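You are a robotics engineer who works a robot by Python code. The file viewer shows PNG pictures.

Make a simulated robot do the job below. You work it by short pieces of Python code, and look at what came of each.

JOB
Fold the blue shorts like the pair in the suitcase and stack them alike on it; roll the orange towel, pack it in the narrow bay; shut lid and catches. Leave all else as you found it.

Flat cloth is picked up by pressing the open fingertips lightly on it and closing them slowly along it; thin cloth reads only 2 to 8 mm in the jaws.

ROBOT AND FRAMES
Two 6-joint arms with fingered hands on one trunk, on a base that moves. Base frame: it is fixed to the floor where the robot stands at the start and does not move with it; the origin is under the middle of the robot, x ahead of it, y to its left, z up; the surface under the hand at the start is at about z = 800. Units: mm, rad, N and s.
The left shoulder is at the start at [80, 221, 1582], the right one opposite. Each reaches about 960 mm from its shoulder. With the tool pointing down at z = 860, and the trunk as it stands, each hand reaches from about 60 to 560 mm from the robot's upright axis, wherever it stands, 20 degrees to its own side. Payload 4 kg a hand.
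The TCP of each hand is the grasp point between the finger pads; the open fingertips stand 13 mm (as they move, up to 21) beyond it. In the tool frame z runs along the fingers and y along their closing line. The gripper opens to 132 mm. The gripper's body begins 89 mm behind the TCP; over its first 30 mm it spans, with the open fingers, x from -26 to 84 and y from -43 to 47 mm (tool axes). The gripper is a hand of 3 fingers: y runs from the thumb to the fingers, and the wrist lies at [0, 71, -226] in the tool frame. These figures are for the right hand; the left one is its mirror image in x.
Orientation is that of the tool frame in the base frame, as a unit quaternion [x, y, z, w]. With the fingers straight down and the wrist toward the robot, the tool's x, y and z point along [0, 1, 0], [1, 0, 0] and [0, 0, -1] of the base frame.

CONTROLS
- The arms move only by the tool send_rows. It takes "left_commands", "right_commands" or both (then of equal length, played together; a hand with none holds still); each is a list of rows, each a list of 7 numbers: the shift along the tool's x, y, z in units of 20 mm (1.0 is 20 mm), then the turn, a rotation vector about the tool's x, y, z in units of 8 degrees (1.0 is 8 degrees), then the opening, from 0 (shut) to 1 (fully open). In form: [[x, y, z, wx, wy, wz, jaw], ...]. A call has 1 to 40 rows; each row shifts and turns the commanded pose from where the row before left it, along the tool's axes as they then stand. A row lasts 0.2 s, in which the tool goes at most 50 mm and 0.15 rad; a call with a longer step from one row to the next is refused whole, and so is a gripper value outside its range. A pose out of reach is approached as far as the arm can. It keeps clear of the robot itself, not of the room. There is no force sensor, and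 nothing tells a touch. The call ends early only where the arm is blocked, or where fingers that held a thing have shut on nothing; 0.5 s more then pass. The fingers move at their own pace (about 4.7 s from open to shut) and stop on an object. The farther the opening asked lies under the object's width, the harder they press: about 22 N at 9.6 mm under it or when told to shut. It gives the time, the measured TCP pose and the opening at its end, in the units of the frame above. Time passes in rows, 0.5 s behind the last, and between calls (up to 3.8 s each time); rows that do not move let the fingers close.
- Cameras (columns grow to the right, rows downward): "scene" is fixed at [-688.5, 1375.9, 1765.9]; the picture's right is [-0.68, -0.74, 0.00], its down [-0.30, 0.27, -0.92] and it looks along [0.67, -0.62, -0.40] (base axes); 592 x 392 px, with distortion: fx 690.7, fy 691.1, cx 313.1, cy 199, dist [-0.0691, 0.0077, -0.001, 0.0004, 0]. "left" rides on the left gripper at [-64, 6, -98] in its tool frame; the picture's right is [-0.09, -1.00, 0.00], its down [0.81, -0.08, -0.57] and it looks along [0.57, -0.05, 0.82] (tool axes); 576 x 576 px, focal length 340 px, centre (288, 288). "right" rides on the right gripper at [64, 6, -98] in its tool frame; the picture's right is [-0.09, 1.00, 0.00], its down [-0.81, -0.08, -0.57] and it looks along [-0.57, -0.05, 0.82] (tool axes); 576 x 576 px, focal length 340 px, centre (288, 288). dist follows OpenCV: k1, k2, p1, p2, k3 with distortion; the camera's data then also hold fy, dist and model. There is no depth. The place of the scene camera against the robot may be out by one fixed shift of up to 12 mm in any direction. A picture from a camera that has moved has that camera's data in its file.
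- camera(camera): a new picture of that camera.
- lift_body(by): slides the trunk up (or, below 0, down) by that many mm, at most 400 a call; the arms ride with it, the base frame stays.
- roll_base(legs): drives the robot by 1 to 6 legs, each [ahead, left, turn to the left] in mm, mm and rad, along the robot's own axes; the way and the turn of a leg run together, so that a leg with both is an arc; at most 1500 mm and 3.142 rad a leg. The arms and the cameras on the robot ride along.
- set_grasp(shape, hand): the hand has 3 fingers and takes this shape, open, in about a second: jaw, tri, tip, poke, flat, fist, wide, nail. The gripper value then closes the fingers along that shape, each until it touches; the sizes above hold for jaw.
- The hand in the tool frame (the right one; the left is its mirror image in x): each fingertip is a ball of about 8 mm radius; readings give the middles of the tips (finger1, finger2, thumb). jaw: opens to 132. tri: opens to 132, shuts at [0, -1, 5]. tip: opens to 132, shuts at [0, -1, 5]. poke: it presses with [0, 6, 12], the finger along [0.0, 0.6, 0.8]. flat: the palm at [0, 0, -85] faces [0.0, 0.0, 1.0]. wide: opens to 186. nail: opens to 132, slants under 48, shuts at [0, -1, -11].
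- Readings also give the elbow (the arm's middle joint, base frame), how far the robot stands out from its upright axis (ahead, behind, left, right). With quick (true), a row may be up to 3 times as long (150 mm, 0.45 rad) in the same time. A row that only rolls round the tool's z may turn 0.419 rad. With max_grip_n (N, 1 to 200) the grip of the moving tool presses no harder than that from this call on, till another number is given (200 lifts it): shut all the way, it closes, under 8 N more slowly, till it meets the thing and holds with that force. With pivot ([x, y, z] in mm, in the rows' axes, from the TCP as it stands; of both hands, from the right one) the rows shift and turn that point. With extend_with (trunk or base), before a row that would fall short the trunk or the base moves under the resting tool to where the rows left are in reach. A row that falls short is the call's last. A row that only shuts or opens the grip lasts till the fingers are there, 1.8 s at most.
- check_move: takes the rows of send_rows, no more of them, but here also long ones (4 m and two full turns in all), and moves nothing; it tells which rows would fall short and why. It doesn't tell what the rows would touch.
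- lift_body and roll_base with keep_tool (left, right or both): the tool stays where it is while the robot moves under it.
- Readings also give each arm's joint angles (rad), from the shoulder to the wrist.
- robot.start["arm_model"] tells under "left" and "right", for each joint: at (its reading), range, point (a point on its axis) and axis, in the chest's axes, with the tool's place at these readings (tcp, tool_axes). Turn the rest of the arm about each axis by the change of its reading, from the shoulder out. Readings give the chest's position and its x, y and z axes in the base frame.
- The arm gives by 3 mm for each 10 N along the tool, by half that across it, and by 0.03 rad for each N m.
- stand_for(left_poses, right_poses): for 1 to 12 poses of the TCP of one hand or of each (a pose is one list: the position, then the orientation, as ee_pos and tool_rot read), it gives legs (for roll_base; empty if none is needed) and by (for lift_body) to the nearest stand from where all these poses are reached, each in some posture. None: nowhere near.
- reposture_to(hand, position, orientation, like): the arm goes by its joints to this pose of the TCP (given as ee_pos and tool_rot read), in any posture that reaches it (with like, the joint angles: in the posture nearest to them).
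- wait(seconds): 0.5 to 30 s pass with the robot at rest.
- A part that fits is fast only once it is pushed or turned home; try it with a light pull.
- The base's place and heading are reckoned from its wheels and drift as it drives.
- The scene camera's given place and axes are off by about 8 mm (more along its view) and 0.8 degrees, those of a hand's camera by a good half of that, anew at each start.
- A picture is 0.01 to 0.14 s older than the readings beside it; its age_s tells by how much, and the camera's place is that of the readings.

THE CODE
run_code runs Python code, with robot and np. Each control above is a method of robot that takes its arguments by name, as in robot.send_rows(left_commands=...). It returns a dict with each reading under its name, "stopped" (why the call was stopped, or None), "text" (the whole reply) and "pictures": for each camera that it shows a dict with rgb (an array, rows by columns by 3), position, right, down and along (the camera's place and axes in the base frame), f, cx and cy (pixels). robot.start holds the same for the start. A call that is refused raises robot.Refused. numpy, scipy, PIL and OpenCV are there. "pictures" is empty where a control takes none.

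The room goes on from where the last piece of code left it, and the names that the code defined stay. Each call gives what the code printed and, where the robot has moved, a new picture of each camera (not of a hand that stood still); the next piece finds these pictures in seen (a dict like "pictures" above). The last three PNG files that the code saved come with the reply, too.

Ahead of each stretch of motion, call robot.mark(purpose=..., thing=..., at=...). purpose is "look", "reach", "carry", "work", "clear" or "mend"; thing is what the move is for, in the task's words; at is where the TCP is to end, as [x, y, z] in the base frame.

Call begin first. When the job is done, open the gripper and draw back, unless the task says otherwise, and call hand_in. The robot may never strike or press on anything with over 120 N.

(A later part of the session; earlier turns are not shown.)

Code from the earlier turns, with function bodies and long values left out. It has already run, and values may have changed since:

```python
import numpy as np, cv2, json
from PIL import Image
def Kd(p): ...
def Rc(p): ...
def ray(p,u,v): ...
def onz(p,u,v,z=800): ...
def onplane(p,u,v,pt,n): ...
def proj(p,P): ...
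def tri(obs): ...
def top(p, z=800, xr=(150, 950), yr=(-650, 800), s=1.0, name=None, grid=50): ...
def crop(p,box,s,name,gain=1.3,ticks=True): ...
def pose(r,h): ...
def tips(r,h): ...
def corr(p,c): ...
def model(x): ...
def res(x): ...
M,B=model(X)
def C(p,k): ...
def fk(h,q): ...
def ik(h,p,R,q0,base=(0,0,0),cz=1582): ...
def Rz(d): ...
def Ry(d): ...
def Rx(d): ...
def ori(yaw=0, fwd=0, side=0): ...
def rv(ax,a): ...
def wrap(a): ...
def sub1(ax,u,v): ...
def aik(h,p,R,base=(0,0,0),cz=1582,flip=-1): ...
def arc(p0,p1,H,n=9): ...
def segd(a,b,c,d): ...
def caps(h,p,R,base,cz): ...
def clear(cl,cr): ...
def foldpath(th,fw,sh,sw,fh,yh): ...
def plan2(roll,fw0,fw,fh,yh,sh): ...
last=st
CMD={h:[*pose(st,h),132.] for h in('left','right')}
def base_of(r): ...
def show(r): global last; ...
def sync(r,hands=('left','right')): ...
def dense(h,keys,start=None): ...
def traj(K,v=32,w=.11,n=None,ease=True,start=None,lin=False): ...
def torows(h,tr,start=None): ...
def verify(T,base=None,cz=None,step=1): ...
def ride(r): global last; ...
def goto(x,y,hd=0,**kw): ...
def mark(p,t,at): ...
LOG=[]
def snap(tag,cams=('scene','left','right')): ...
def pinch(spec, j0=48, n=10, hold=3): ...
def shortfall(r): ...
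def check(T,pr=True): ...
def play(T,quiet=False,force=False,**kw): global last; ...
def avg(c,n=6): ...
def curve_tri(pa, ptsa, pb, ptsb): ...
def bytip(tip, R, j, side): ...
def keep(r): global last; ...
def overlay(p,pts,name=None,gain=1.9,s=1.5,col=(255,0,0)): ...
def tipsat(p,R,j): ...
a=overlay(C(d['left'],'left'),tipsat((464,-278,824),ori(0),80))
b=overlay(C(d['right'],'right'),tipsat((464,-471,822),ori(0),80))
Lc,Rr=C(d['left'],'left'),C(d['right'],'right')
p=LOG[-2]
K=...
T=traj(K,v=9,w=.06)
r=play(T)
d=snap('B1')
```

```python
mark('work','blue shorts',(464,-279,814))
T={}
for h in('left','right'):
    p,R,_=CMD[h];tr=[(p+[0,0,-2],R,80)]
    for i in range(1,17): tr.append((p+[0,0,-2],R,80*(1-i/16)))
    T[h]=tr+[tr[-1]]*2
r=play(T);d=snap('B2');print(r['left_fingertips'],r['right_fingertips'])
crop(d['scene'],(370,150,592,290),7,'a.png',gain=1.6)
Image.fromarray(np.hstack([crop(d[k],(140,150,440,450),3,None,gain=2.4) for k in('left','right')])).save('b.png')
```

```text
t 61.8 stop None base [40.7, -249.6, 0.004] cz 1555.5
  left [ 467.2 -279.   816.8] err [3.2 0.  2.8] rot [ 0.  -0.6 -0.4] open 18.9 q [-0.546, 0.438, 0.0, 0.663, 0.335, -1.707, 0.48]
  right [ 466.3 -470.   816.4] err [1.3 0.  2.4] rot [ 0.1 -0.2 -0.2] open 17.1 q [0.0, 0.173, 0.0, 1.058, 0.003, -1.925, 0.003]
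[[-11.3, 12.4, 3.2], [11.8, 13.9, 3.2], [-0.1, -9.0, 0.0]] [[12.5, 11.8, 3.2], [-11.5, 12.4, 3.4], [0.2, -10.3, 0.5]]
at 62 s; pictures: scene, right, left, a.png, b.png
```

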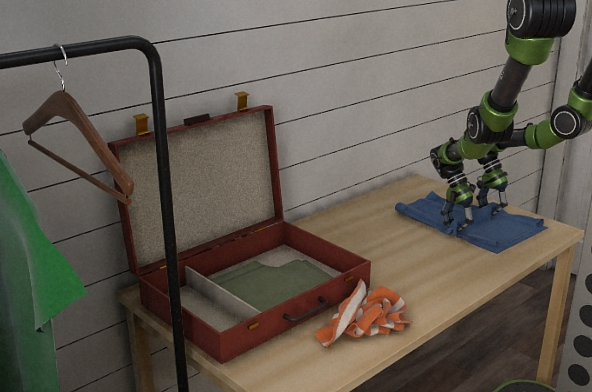

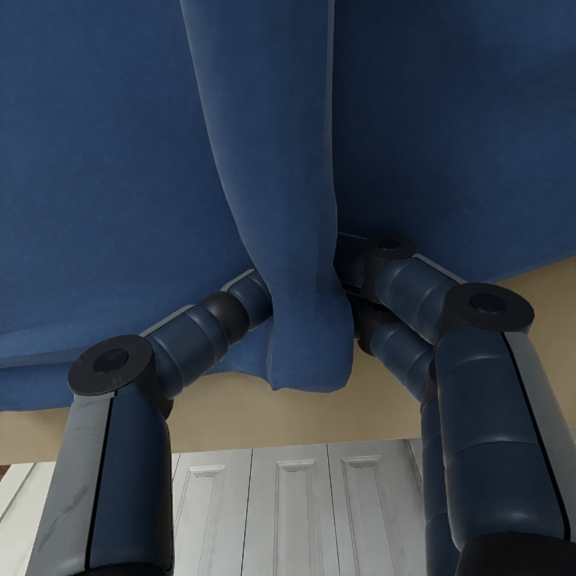

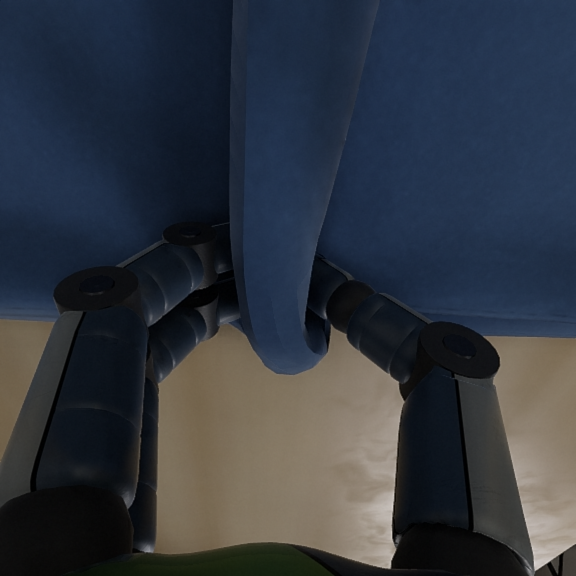

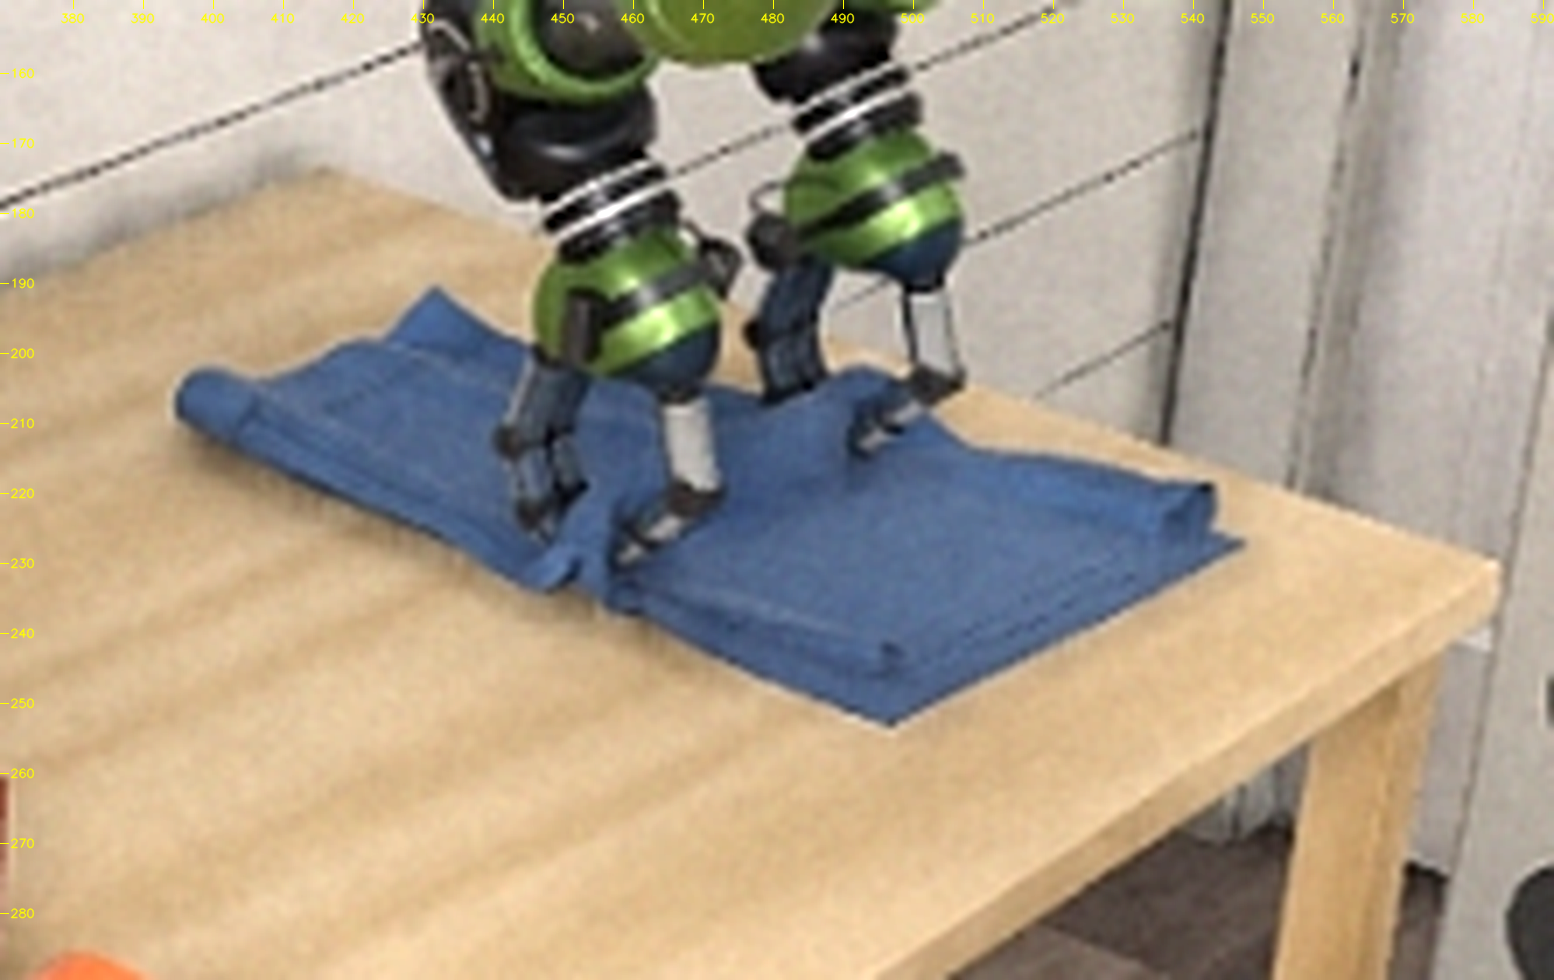

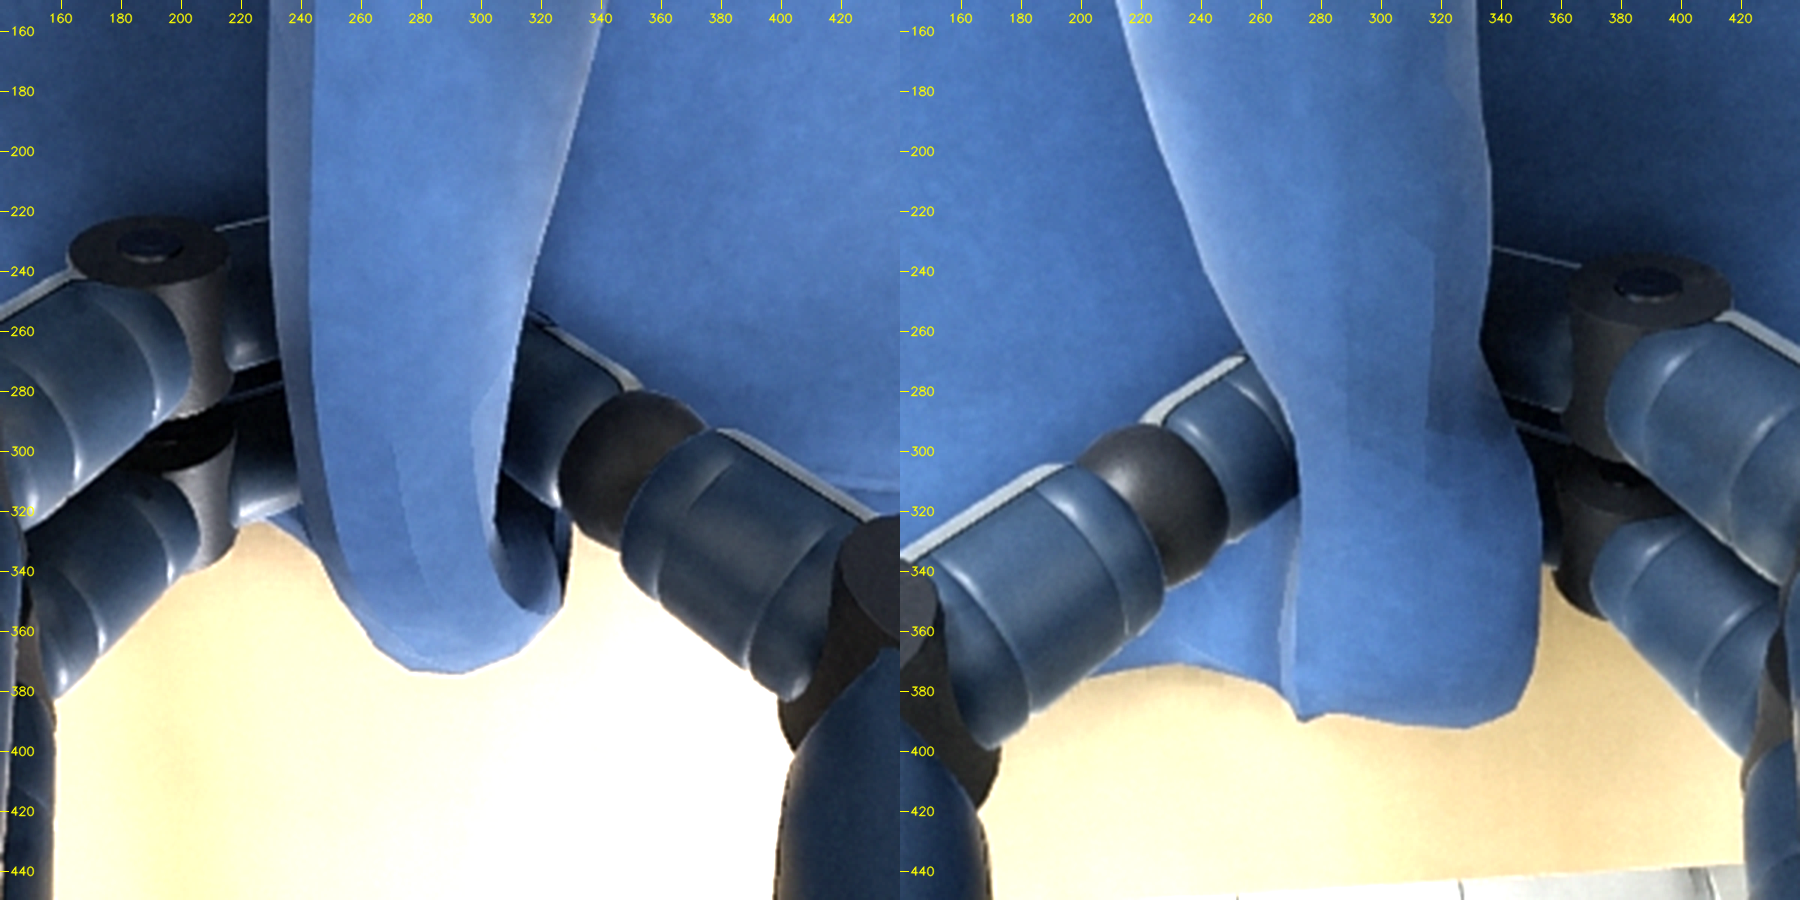

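```python
mark('carry','blue shorts',(464,-279,1130))
K={h:[((465,y,850),ori(0,11),0),((465,y,930),ori(0,27),0)] for h,y in(('left',-278),('right',-471))}
T=traj(K,v=16,w=.08);ms,_=verify(T);r=play(T);d=snap('B3')
crop(d['scene'],(370,130,592,290),7,'a.png',gain=1.6)
```

```text
rows 9 margin [0.2  0.08] [8 1] clear 20 0 dq 0.19
t 64.3 stop None base [40.7, -249.6, 0.004] cz 1555.4
  left [ 465.2 -277.2  929.6] err [ 0.2  0.8 -0.4] rot [-0.1  0.  -0.4] open 15.0 q [-0.688, 0.023, 0.0, 1.606, 0.145, -1.801, 0.7]
  right [ 465.  -470.6  930.2] err [0.  0.4 0.2] rot [ 0.   0.  -0.2] open 14.4 q [0.0, -0.213, 0.0, 1.845, 0.002, -1.859, 0.003]
at 64 s; pictures: scene, right, left, a.png
```

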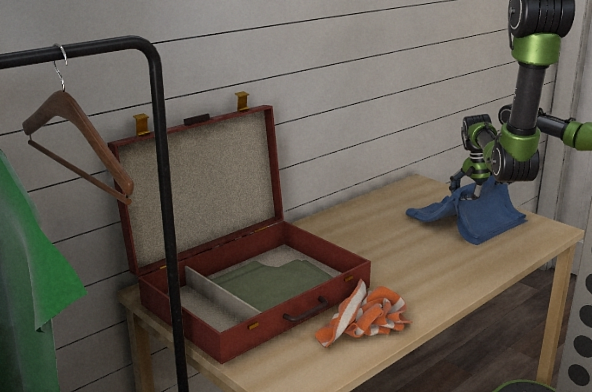

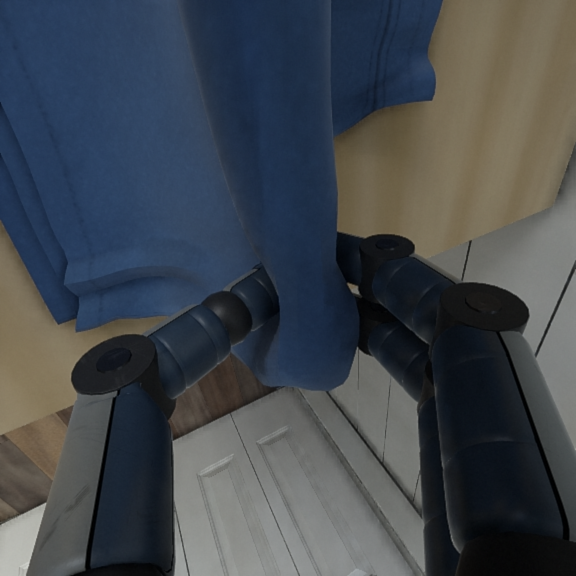

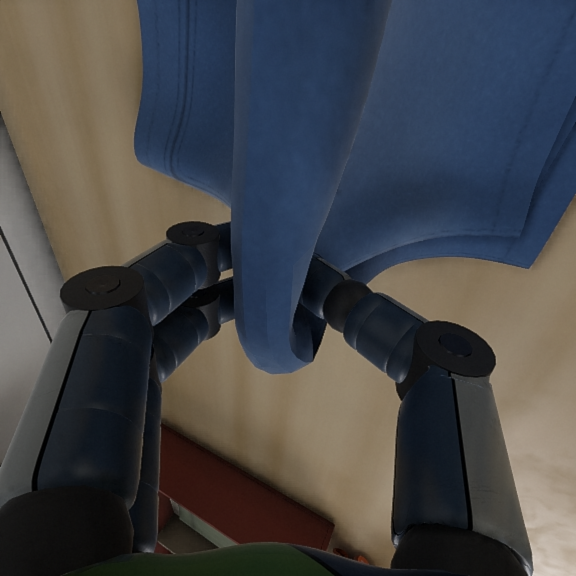

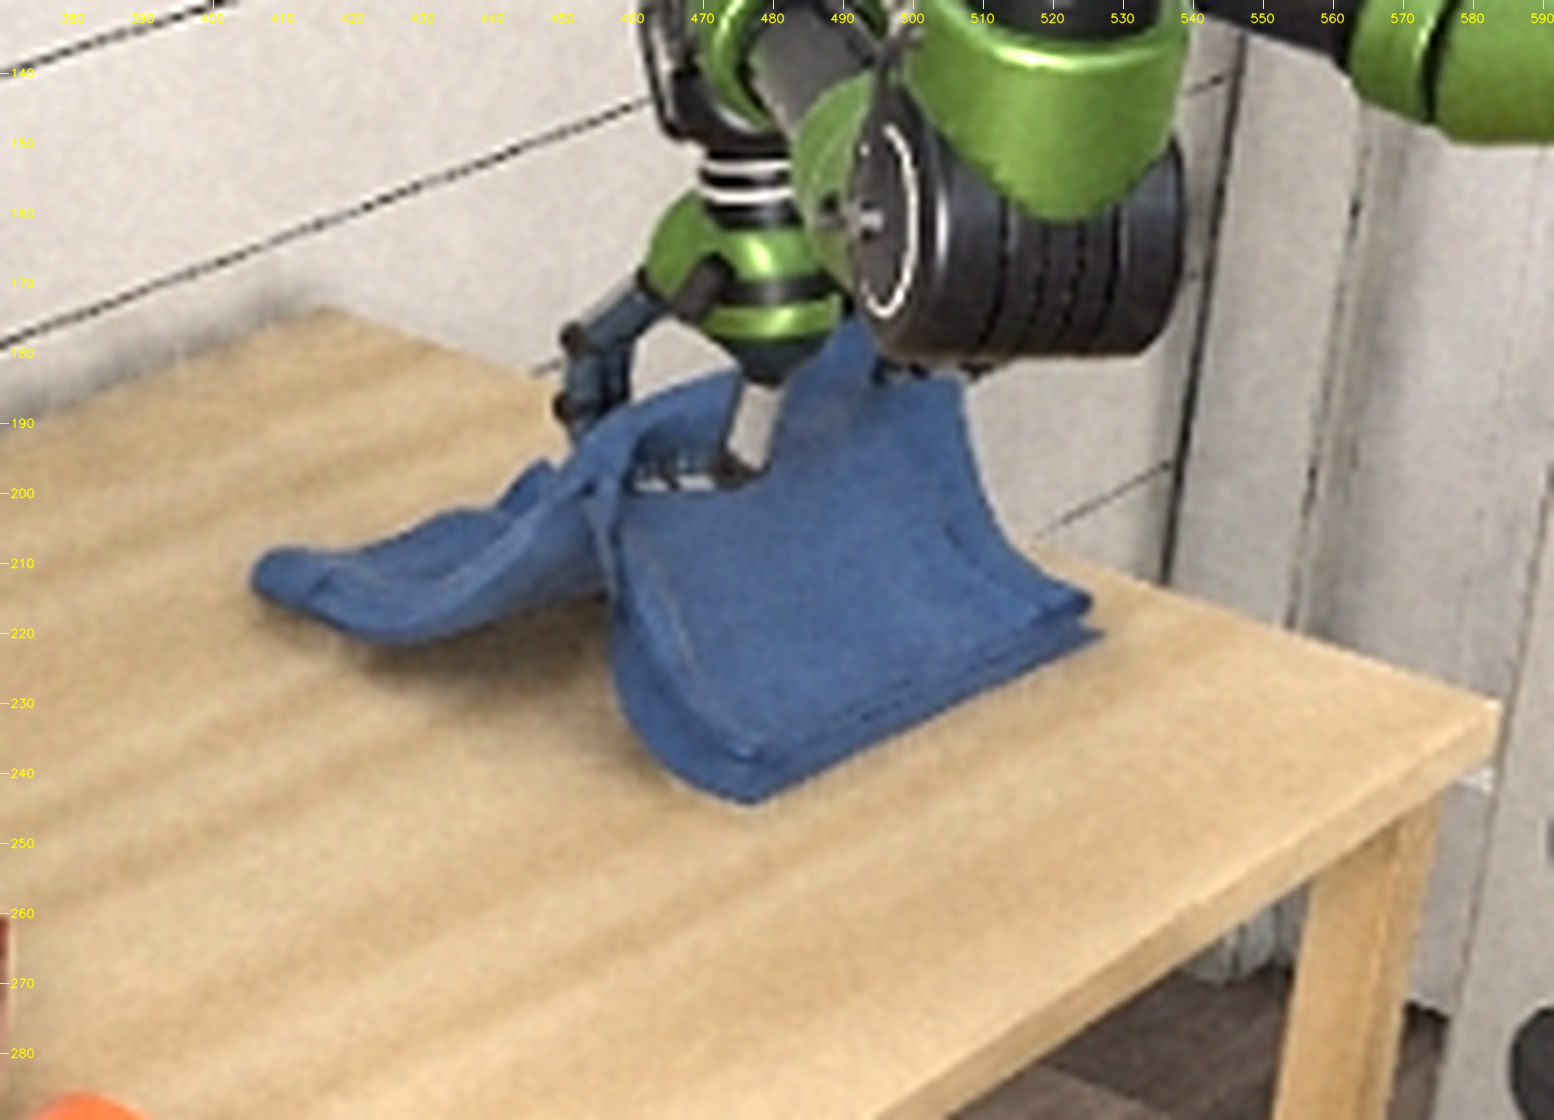

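```python
K={h:[((485,y,1030),ori(0,44),0),((540,y,1130),ori(0,57),0)] for h,y in(('left',-278),('right',-471))}
T=traj(K,v=22,w=.08);ms,_=verify(T);r=play(T);d=snap('B4')
crop(d['scene'],(370,90,592,290),6,'a.png',gain=1.6)
```

```text
rows 12 margin [0.16 0.15] [9 0] clear 21 0 dq 0.07
t 67.3 stop None base [40.7, -249.6, 0.004] cz 1555.4
  left [ 539.3 -278.1 1129.6] err [-0.7 -0.1 -0.4] rot [ 0.  -0.1 -0.4] open 14.1 q [-0.754, 0.016, 0.0, 2.056, -0.209, -1.841, 0.665]
  right [ 540.  -471.3 1130. ] err [ 0.  -0.3  0. ] rot [ 0.2 -0.  -0.2] open 13.5 q [0.002, -0.244, 0.0, 2.314, 0.002, -1.772, 0.003]
at 68 s; pictures: scene, right, left, a.png
```

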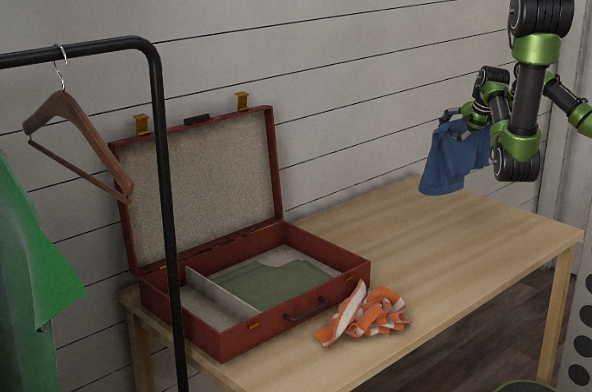

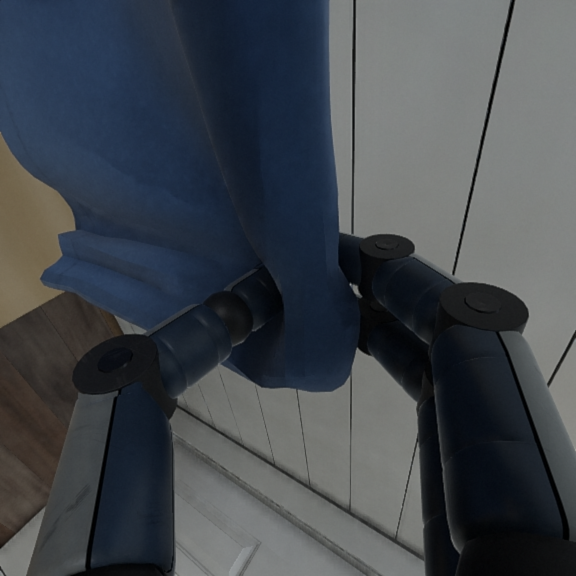

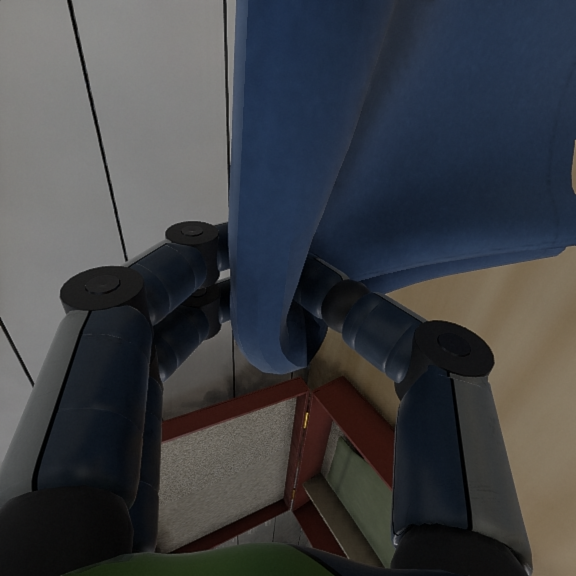

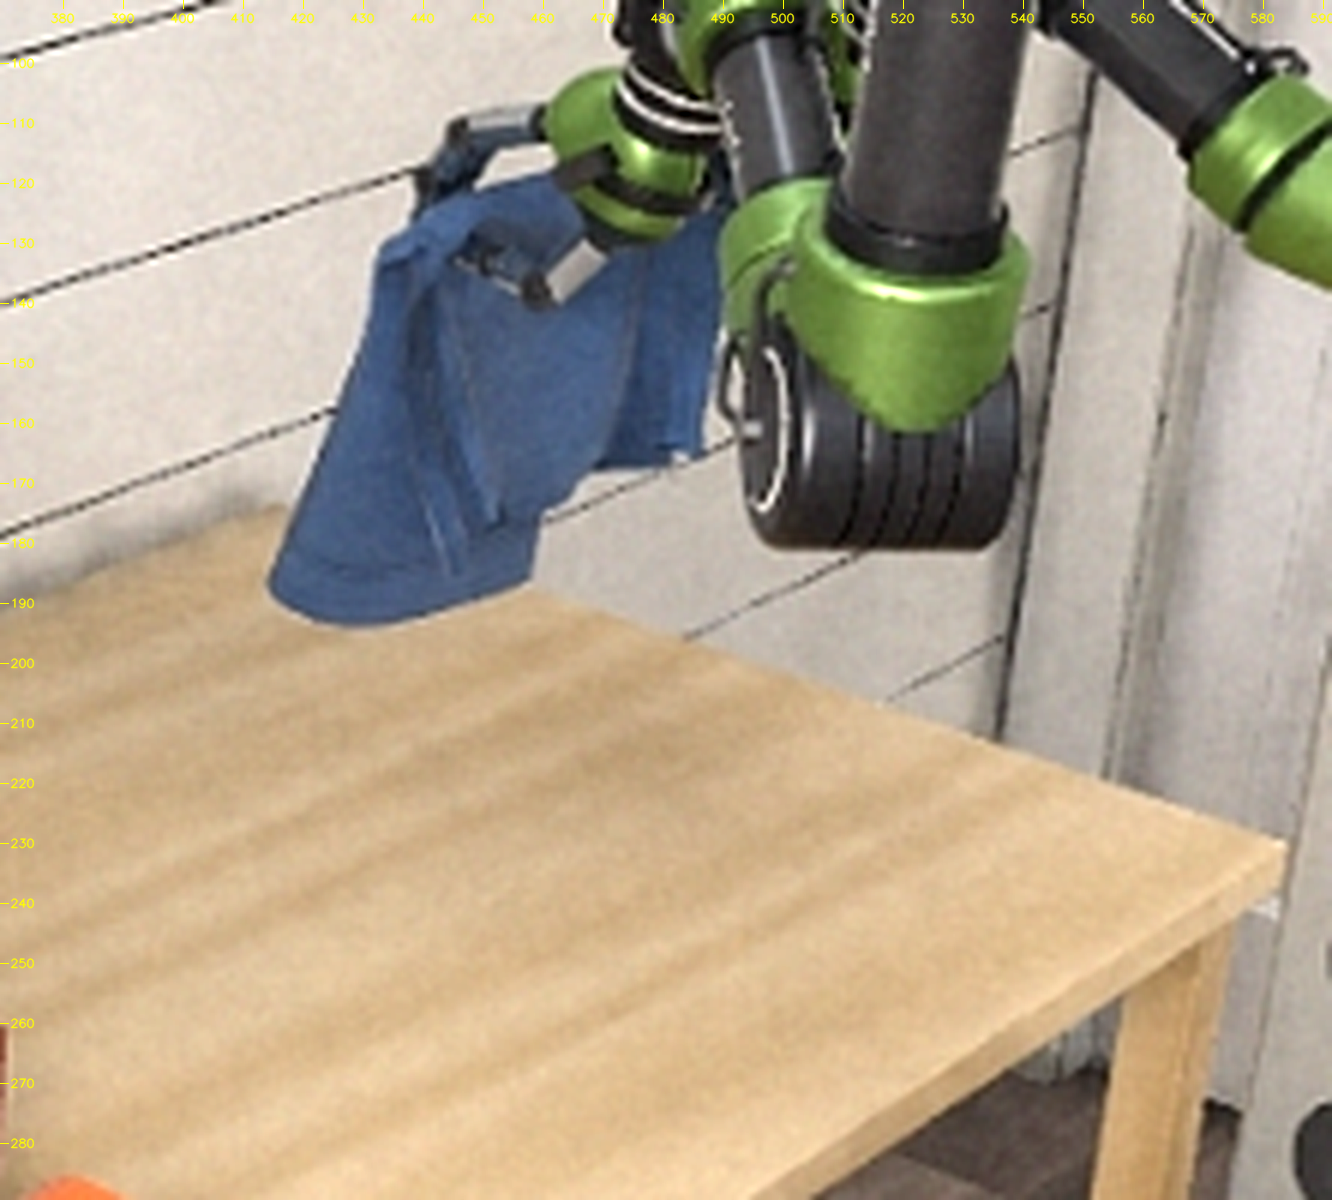

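```python
S=C(d['scene'],'scene')
for y in(-240,-280,-320):print(onplane(S,430,194,(0,y,0),(0,1,0)),onplane(S,414,187,(0,y,0),(0,1,0)))
Lc=C(d['left'],'left');print(tri([(Lc,566,246),(S,452,177)]))
```

```text
[ 551.5  -240.    917.38] [ 617.91 -240.    920.81]
[ 581.85 -280.    896.59] [ 649.88 -280.    900.1 ]
[ 612.2 -320.   875.8] [ 681.86 -320.    879.4 ]
(array([ 503.86, -277.34,  981.47]), [3.3, 3.3])
at 68 s; pictures: none, as the robot has not moved
```

```python
mark('carry','blue shorts',(515,362,1130))
r=goto(15,385,0.0);d=snap('B5')
crop(d['scene'],(100,60,420,380),4,'a.png',gain=1.6)
```

```text
t 71.5 stop None base [19.0, 385.7, 0.009] cz 1555.4
  left [ 514.6  357.1 1129.7] err [-3.8 -2.7 -0.3] rot [ 0.1 -0.2 -0.2] open 14.1 q [-0.754, 0.016, 0.0, 2.056, -0.209, -1.841, 0.665]
  right [ 516.2  164.  1129.5] err [-3.2 -2.8 -0.5] rot [ 0.2 -0.1 -0.1] open 13.5 q [0.002, -0.246, 0.0, 2.314, 0.002, -1.77, 0.002]
at 72 s; pictures: scene, right, left, a.png
```

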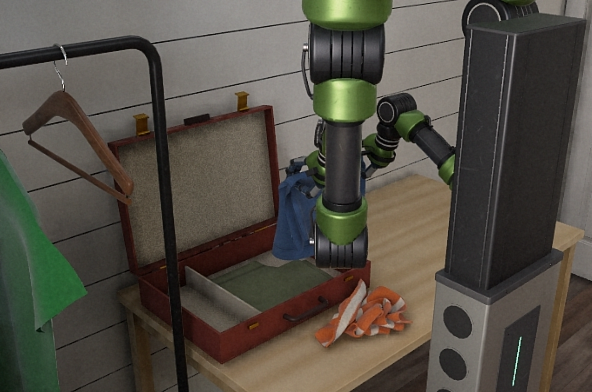

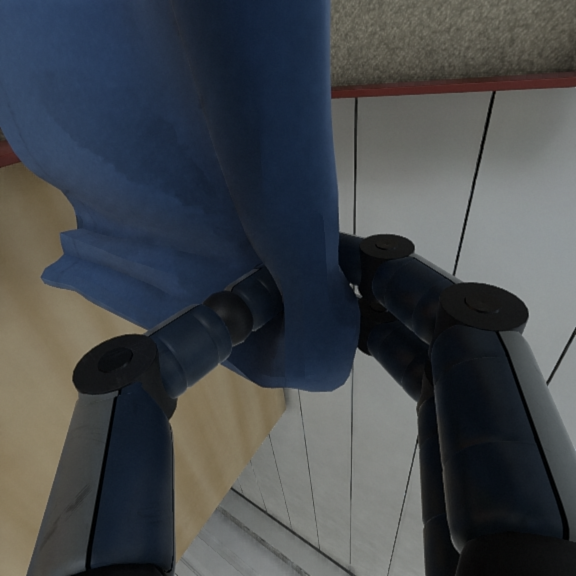

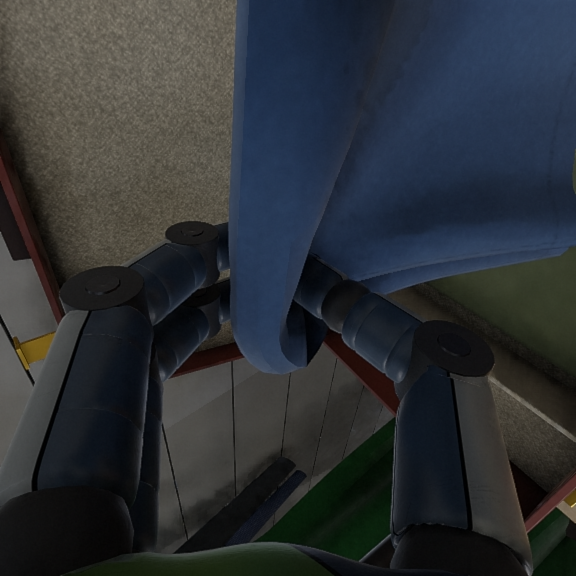

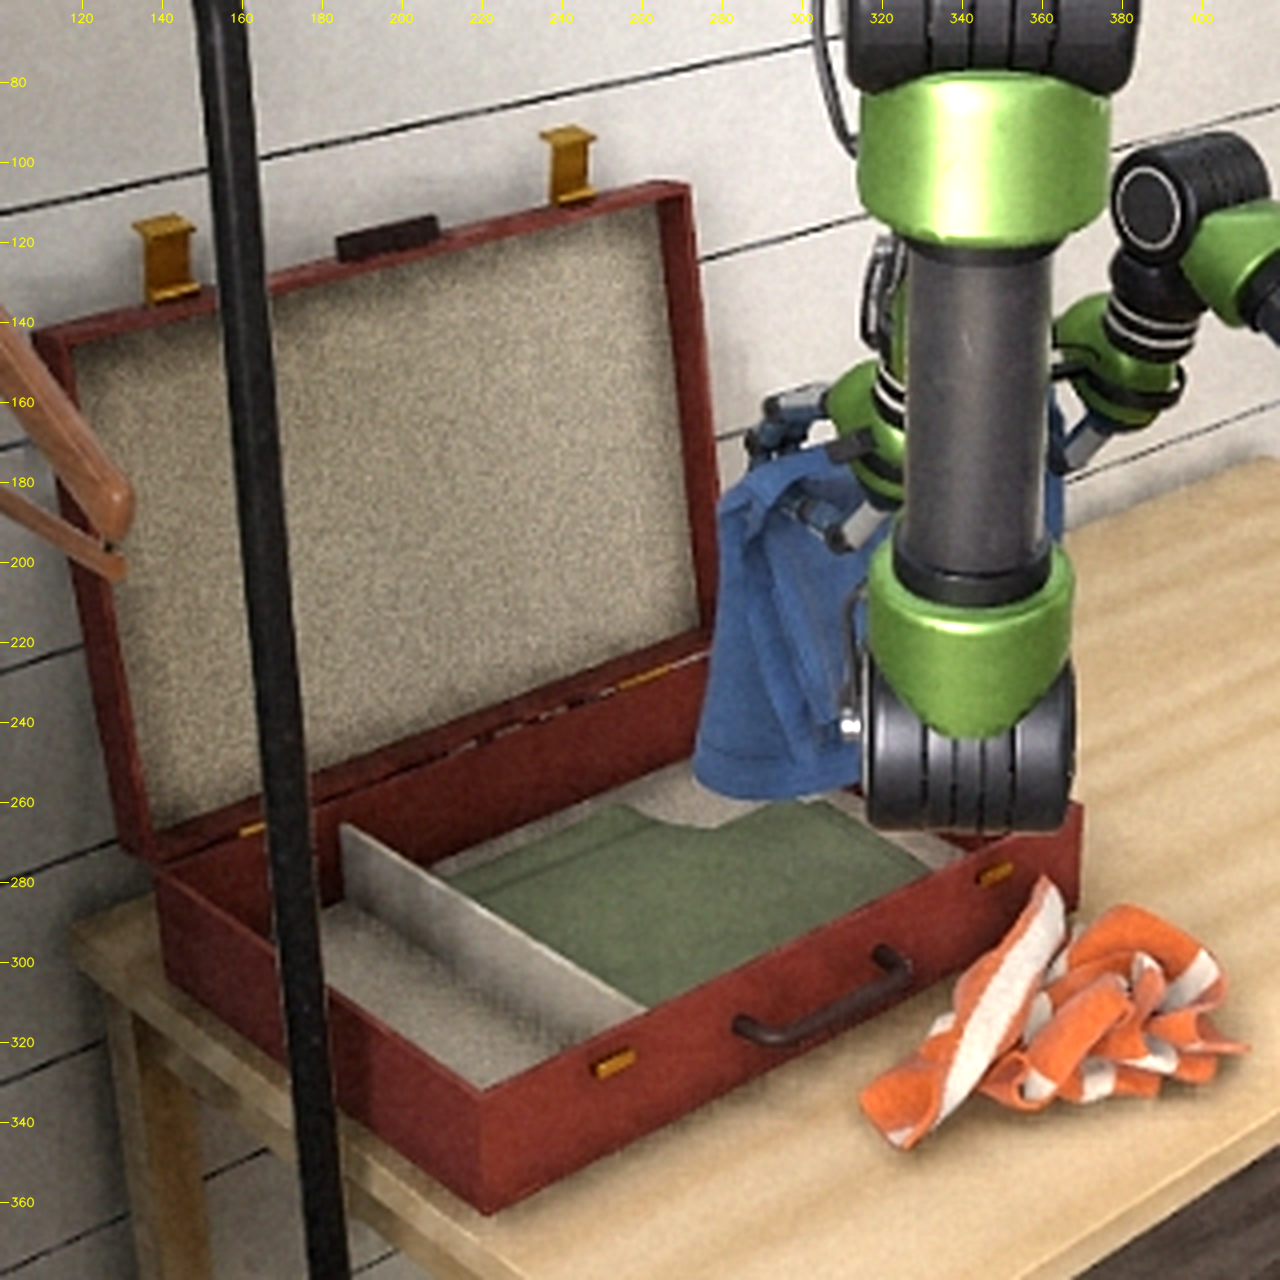

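```python
def boxlines(Bf=None):
    Bf=Bf or B;hx,hy,z0,zt,yd,zd,zf=[M[k] for k in'hx hy z0 zt yd zd zf'.split()]
    Ls=[]
    for z in(z0,zt):
        c=[Bf(-hx,-hy,z),Bf(hx,-hy,z),Bf(hx,hy,z),Bf(-hx,hy,z)];Ls+=[(c[i],c[(i+1)%4]) for i in range(4)]
    Ls+=[(Bf(-hx+8,yd,zd),Bf(hx-8,yd,zd)),(Bf(-hx+8,yd,zf),Bf(hx-8,yd,zf))]
    return Ls
def drawl(p,Ls,name=None,gain=1.9,s=2,box=None):
    im=np.clip(cv2.resize(p['rgb'],None,fx=s,fy=s,interpolation=cv2.INTER_CUBIC)*gain,0,255).astype(np.uint8)
    for a,b in Ls:
        for u,v in proj(p,np.linspace(a,b,60)):
            if -50<u<700 and -50<v<700: cv2.circle(im,(int((u+.5)*s),int((v+.5)*s)),1,(0,255,255),-1)
    if box: im=im[int(box[1]*s):int(box[3]*s),int(box[0]*s):int(box[2]*s)]
    if name: Image.fromarray(im).save(name)
    return im
drawl(C(d['left'],'left'),boxlines(),'a.png',gain=2.4,s=2.5)
S5=C(d['scene'],'scene');S4=C(LOG[-2]['scene'],'scene')
print(proj(S5,tips(last,'left')),proj(S5,aik('left',*pose(last,'left'),*base_of(last))[2]),proj(S5,aik('right',*pose(last,'right'),*base_of(last))[3]))
sh=pose(last,'left')[0]-pose(LOG[-2]['r'],'left')[0]
S4s=dict(S4);S4s['position']=S4['position']+sh
print('waist end',tri([(S4s,414.5,187),(S5,273,252.5)]),'low',tri([(S4s,429,194),(S5,288,259.5)]))
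print('lid corners',[onplane(S5,u,v,B(0,y,0),[-.026,1,0]) for u,v,y in((272,105.5,-248),(107.5,142.5,248),(117,144,248))])
```

```text
[[295.78 175.61]
 [288.8  177.7 ]
 [296.08 184.1 ]] [[340.43 241.92]] [[396.79 108.58]]
waist end (array([626.6 , 344.98, 889.68]), [7.5, 7.5]) low (array([576.38, 331.94, 880.14]), [4.0, 4.0])
lid corners [array([ 806.07,  192.15, 1230.62]), array([ 835.21,  689.07, 1222.37]), array([ 786.36,  687.8 , 1230.7 ])]
at 72 s; pictures: a.png
```

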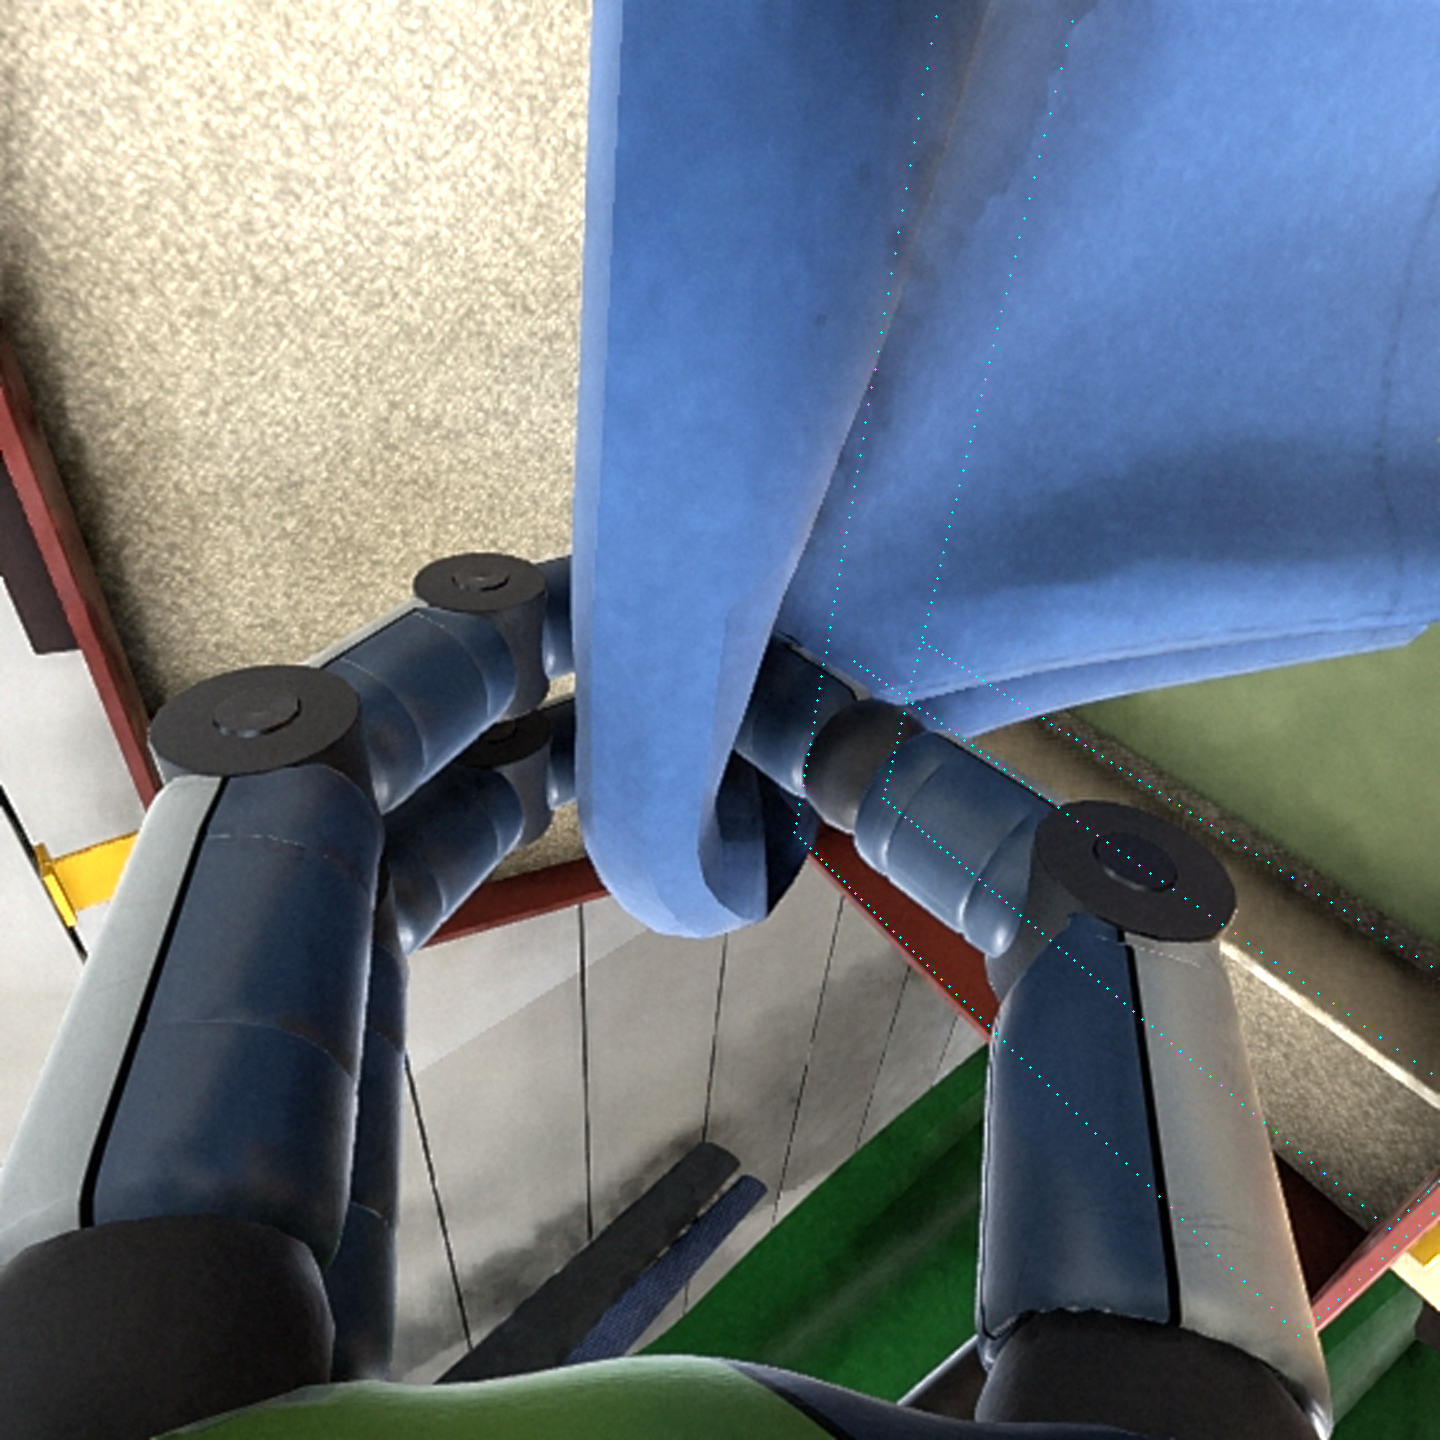

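```python
sync(last)
def two(x,y,z,f,j=0,sp=194,dx=1): return {'left':((x,y,z),ori(0,f),j),'right':((x+dx,y-sp,z),ori(0,f),j)}
def keys(lst): return {h:[k[h] for k in lst] for h in lst[0]}
K=keys([two(575,455,1125,57),two(622,485,1095,52),two(632,486,1045,43)])
T=traj(K,v=20,w=.07);ms,_=verify(T)
mark('carry','blue shorts',(487,484,850))
r=play(T);d=snap('B6')
crop(d['scene'],(140,130,400,350),6,'a.png',gain=1.6)
```

```text
rows 13 margin [0.16 0.19] [ 0 11] clear 22 0 dq 0.08
t 75.2 stop None base [19.0, 386.0, 0.009] cz 1555.4
  left [ 631.7  487.7 1044.9] err [-0.3  1.7 -0.1] rot [-0.4 -0.  -0.1] open 13.8 q [-0.272, 0.188, 0.0, 1.682, -0.009, -1.813, 0.258]
  right [ 632.2  294.4 1045.4] err [-0.8  2.4  0.4] rot [-0.1  0.2 -0.1] open 13.5 q [-0.29, 0.195, 0.0, 1.676, -0.017, -1.824, 0.295]
at 76 s; pictures: scene, right, left, a.png
```

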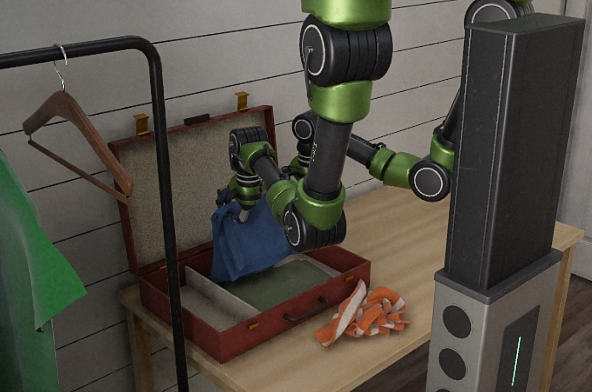

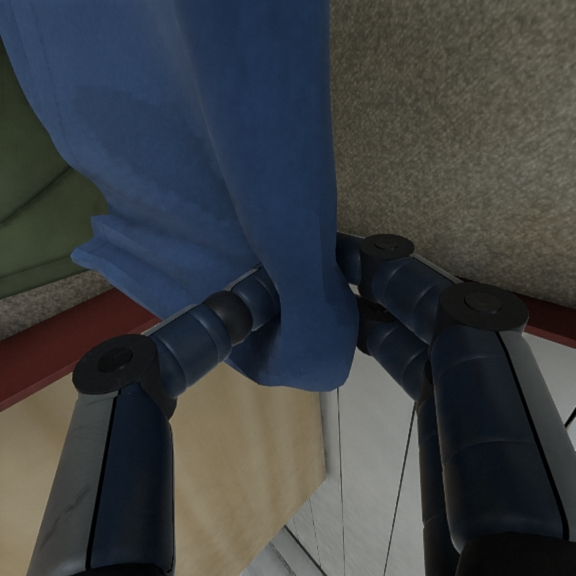

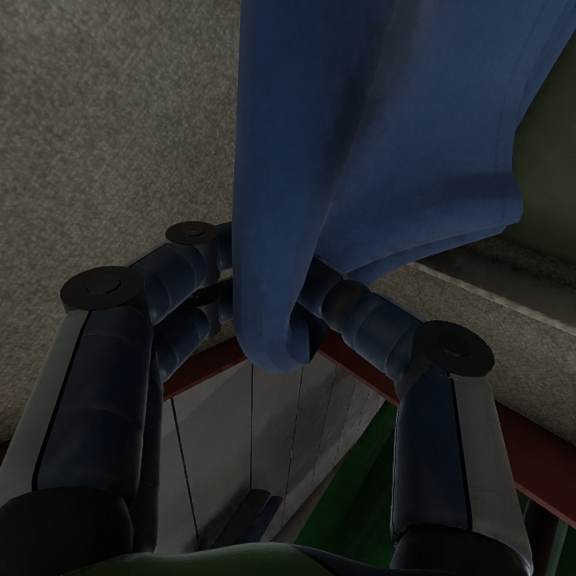

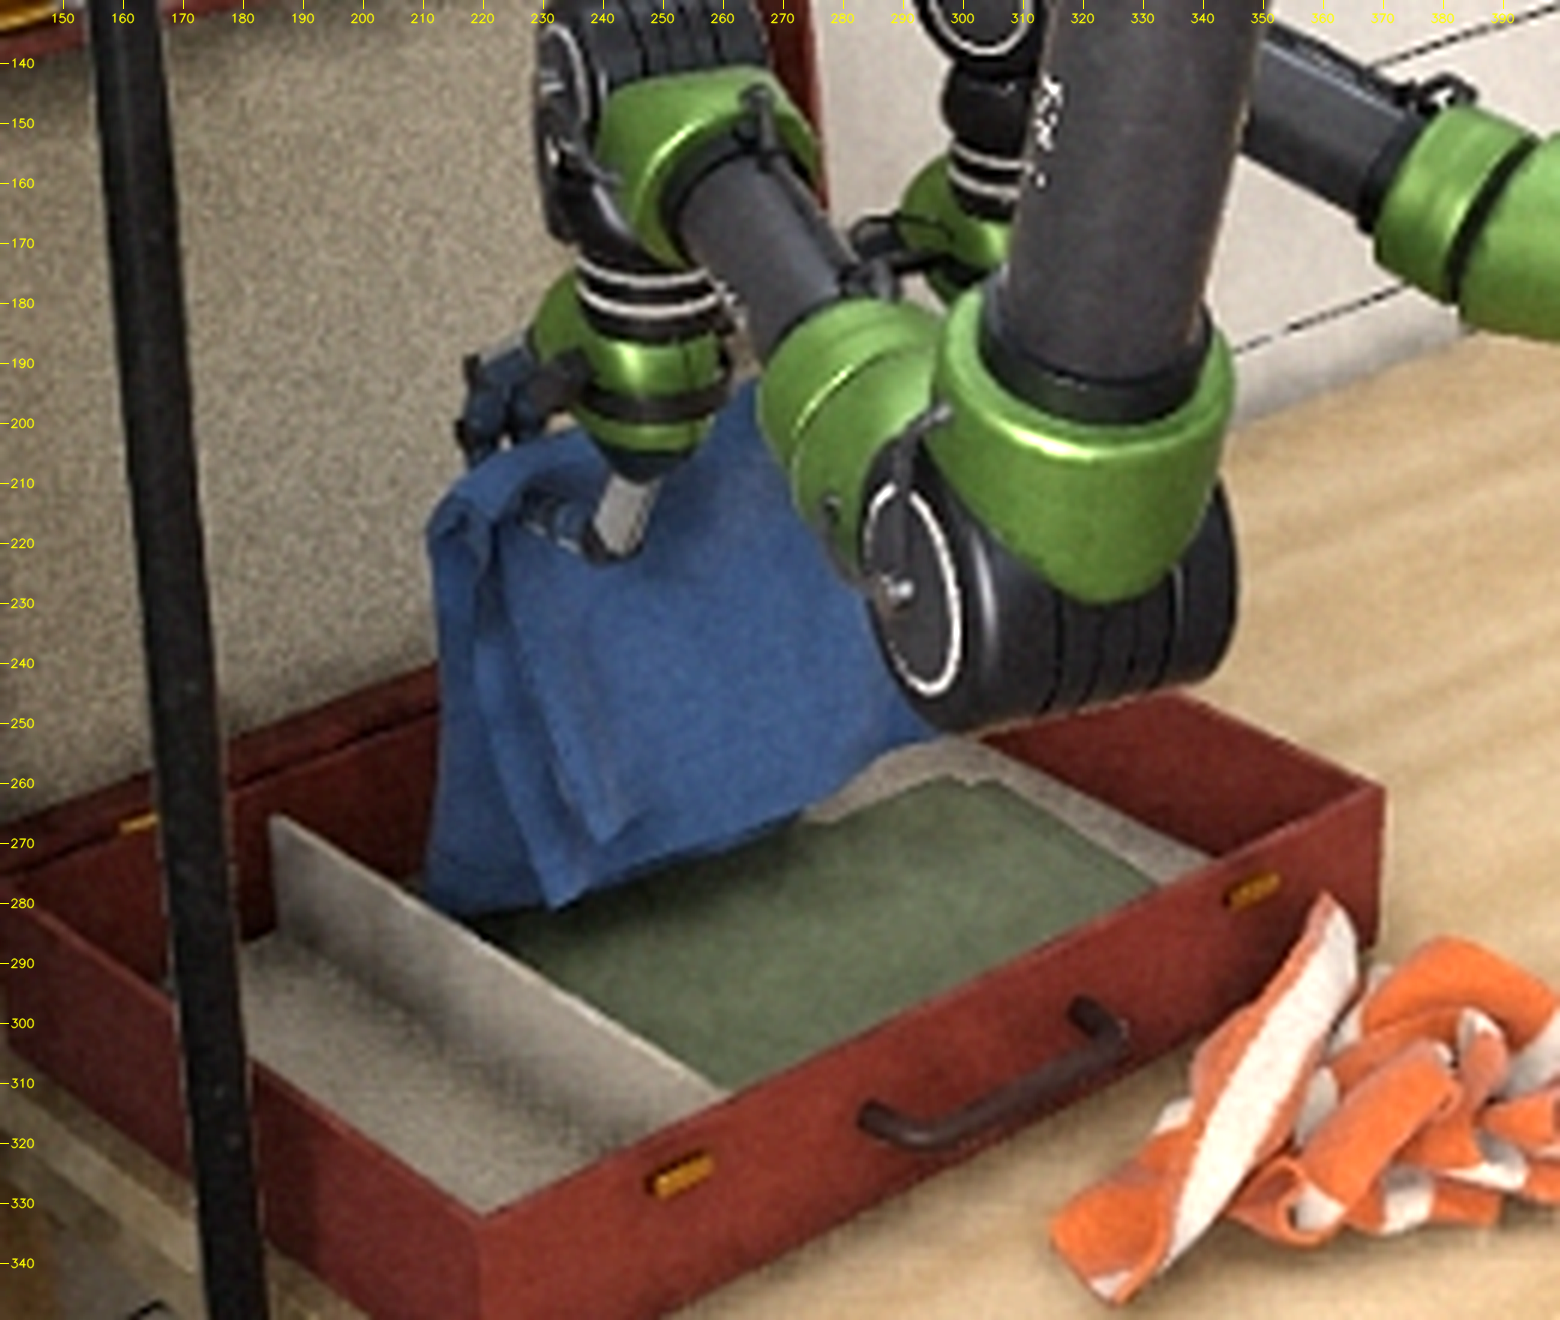

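```python
S,Lc,Rr=[C(d[k],k) for k in('scene','left','right')]
print('hem inner',tri([(Lc,521,222),(S,241,270)]),tri([(Lc,505,229),(S,232,281)]))
print('hem mid',tri([(Lc,575,3),(Rr,0,8)]))
for z in(860,880,900): print(z,onz(Lc,521,222,z),onz(Lc,515,135,z),onz(Rr,71,254,z),onz(Rr,91,218,z),onz(Rr,70,165,z))
print('waist',onz(S,211,279,820),onz(S,220,282,820))
```

```text
hem inner (array([585.79, 485.05, 897.19]), [4.0, 4.0]) (array([597.09, 503.75, 866.17]), [1.5, 1.5])
hem mid (array([612.94, 388.77, 879.74]), [0.6, 0.6])
860 [592.15 499.1  860.  ] [617.78 450.06 860.  ] [592.66 258.5  860.  ] [613.95 277.59 860.  ] [615.57 313.22 860.  ]
880 [590.25 493.21 880.  ] [613.96 447.85 880.  ] [590.96 266.35 880.  ] [610.62 283.97 880.  ] [612.11 316.87 880.  ]
900 [588.36 487.32 900.  ] [610.15 445.64 900.  ] [589.25 274.2  900.  ] [607.28 290.36 900.  ] [608.66 320.53 900.  ]
waist [707.76 494.29 820.  ] [678.32 485.16 820.  ]
at 76 s; pictures: none, as the robot has not moved
```

```python
K=keys([two(655,487,1058,46),two(680,487,1045,45),two(680,487,985,40)])
T=traj(K,v=14,w=.07);ms,_=verify(T)
r=play(T);d=snap('B7')
crop(d['scene'],(140,130,400,350),6,'a.png',gain=1.6)
```

```text
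rows 10 margin [0.19 0.19] [0 0] clear 22 1 dq 0.07
t 79.1 stop None base [19.0, 386.0, 0.009] cz 1555.4
  left [680.3 488.6 984.3] err [ 0.3  1.6 -0.7] rot [ 0.  -0.  -0.1] open 13.8 q [-0.243, 0.337, 0.0, 1.314, -0.002, -1.649, 0.23]
  right [680.6 295.1 984.9] err [-0.4  2.1 -0.1] rot [-0.3 -0.2 -0.1] open 13.5 q [-0.257, 0.337, 0.0, 1.316, -0.005, -1.648, 0.267]
at 79 s; pictures: scene, right, left, a.png
```

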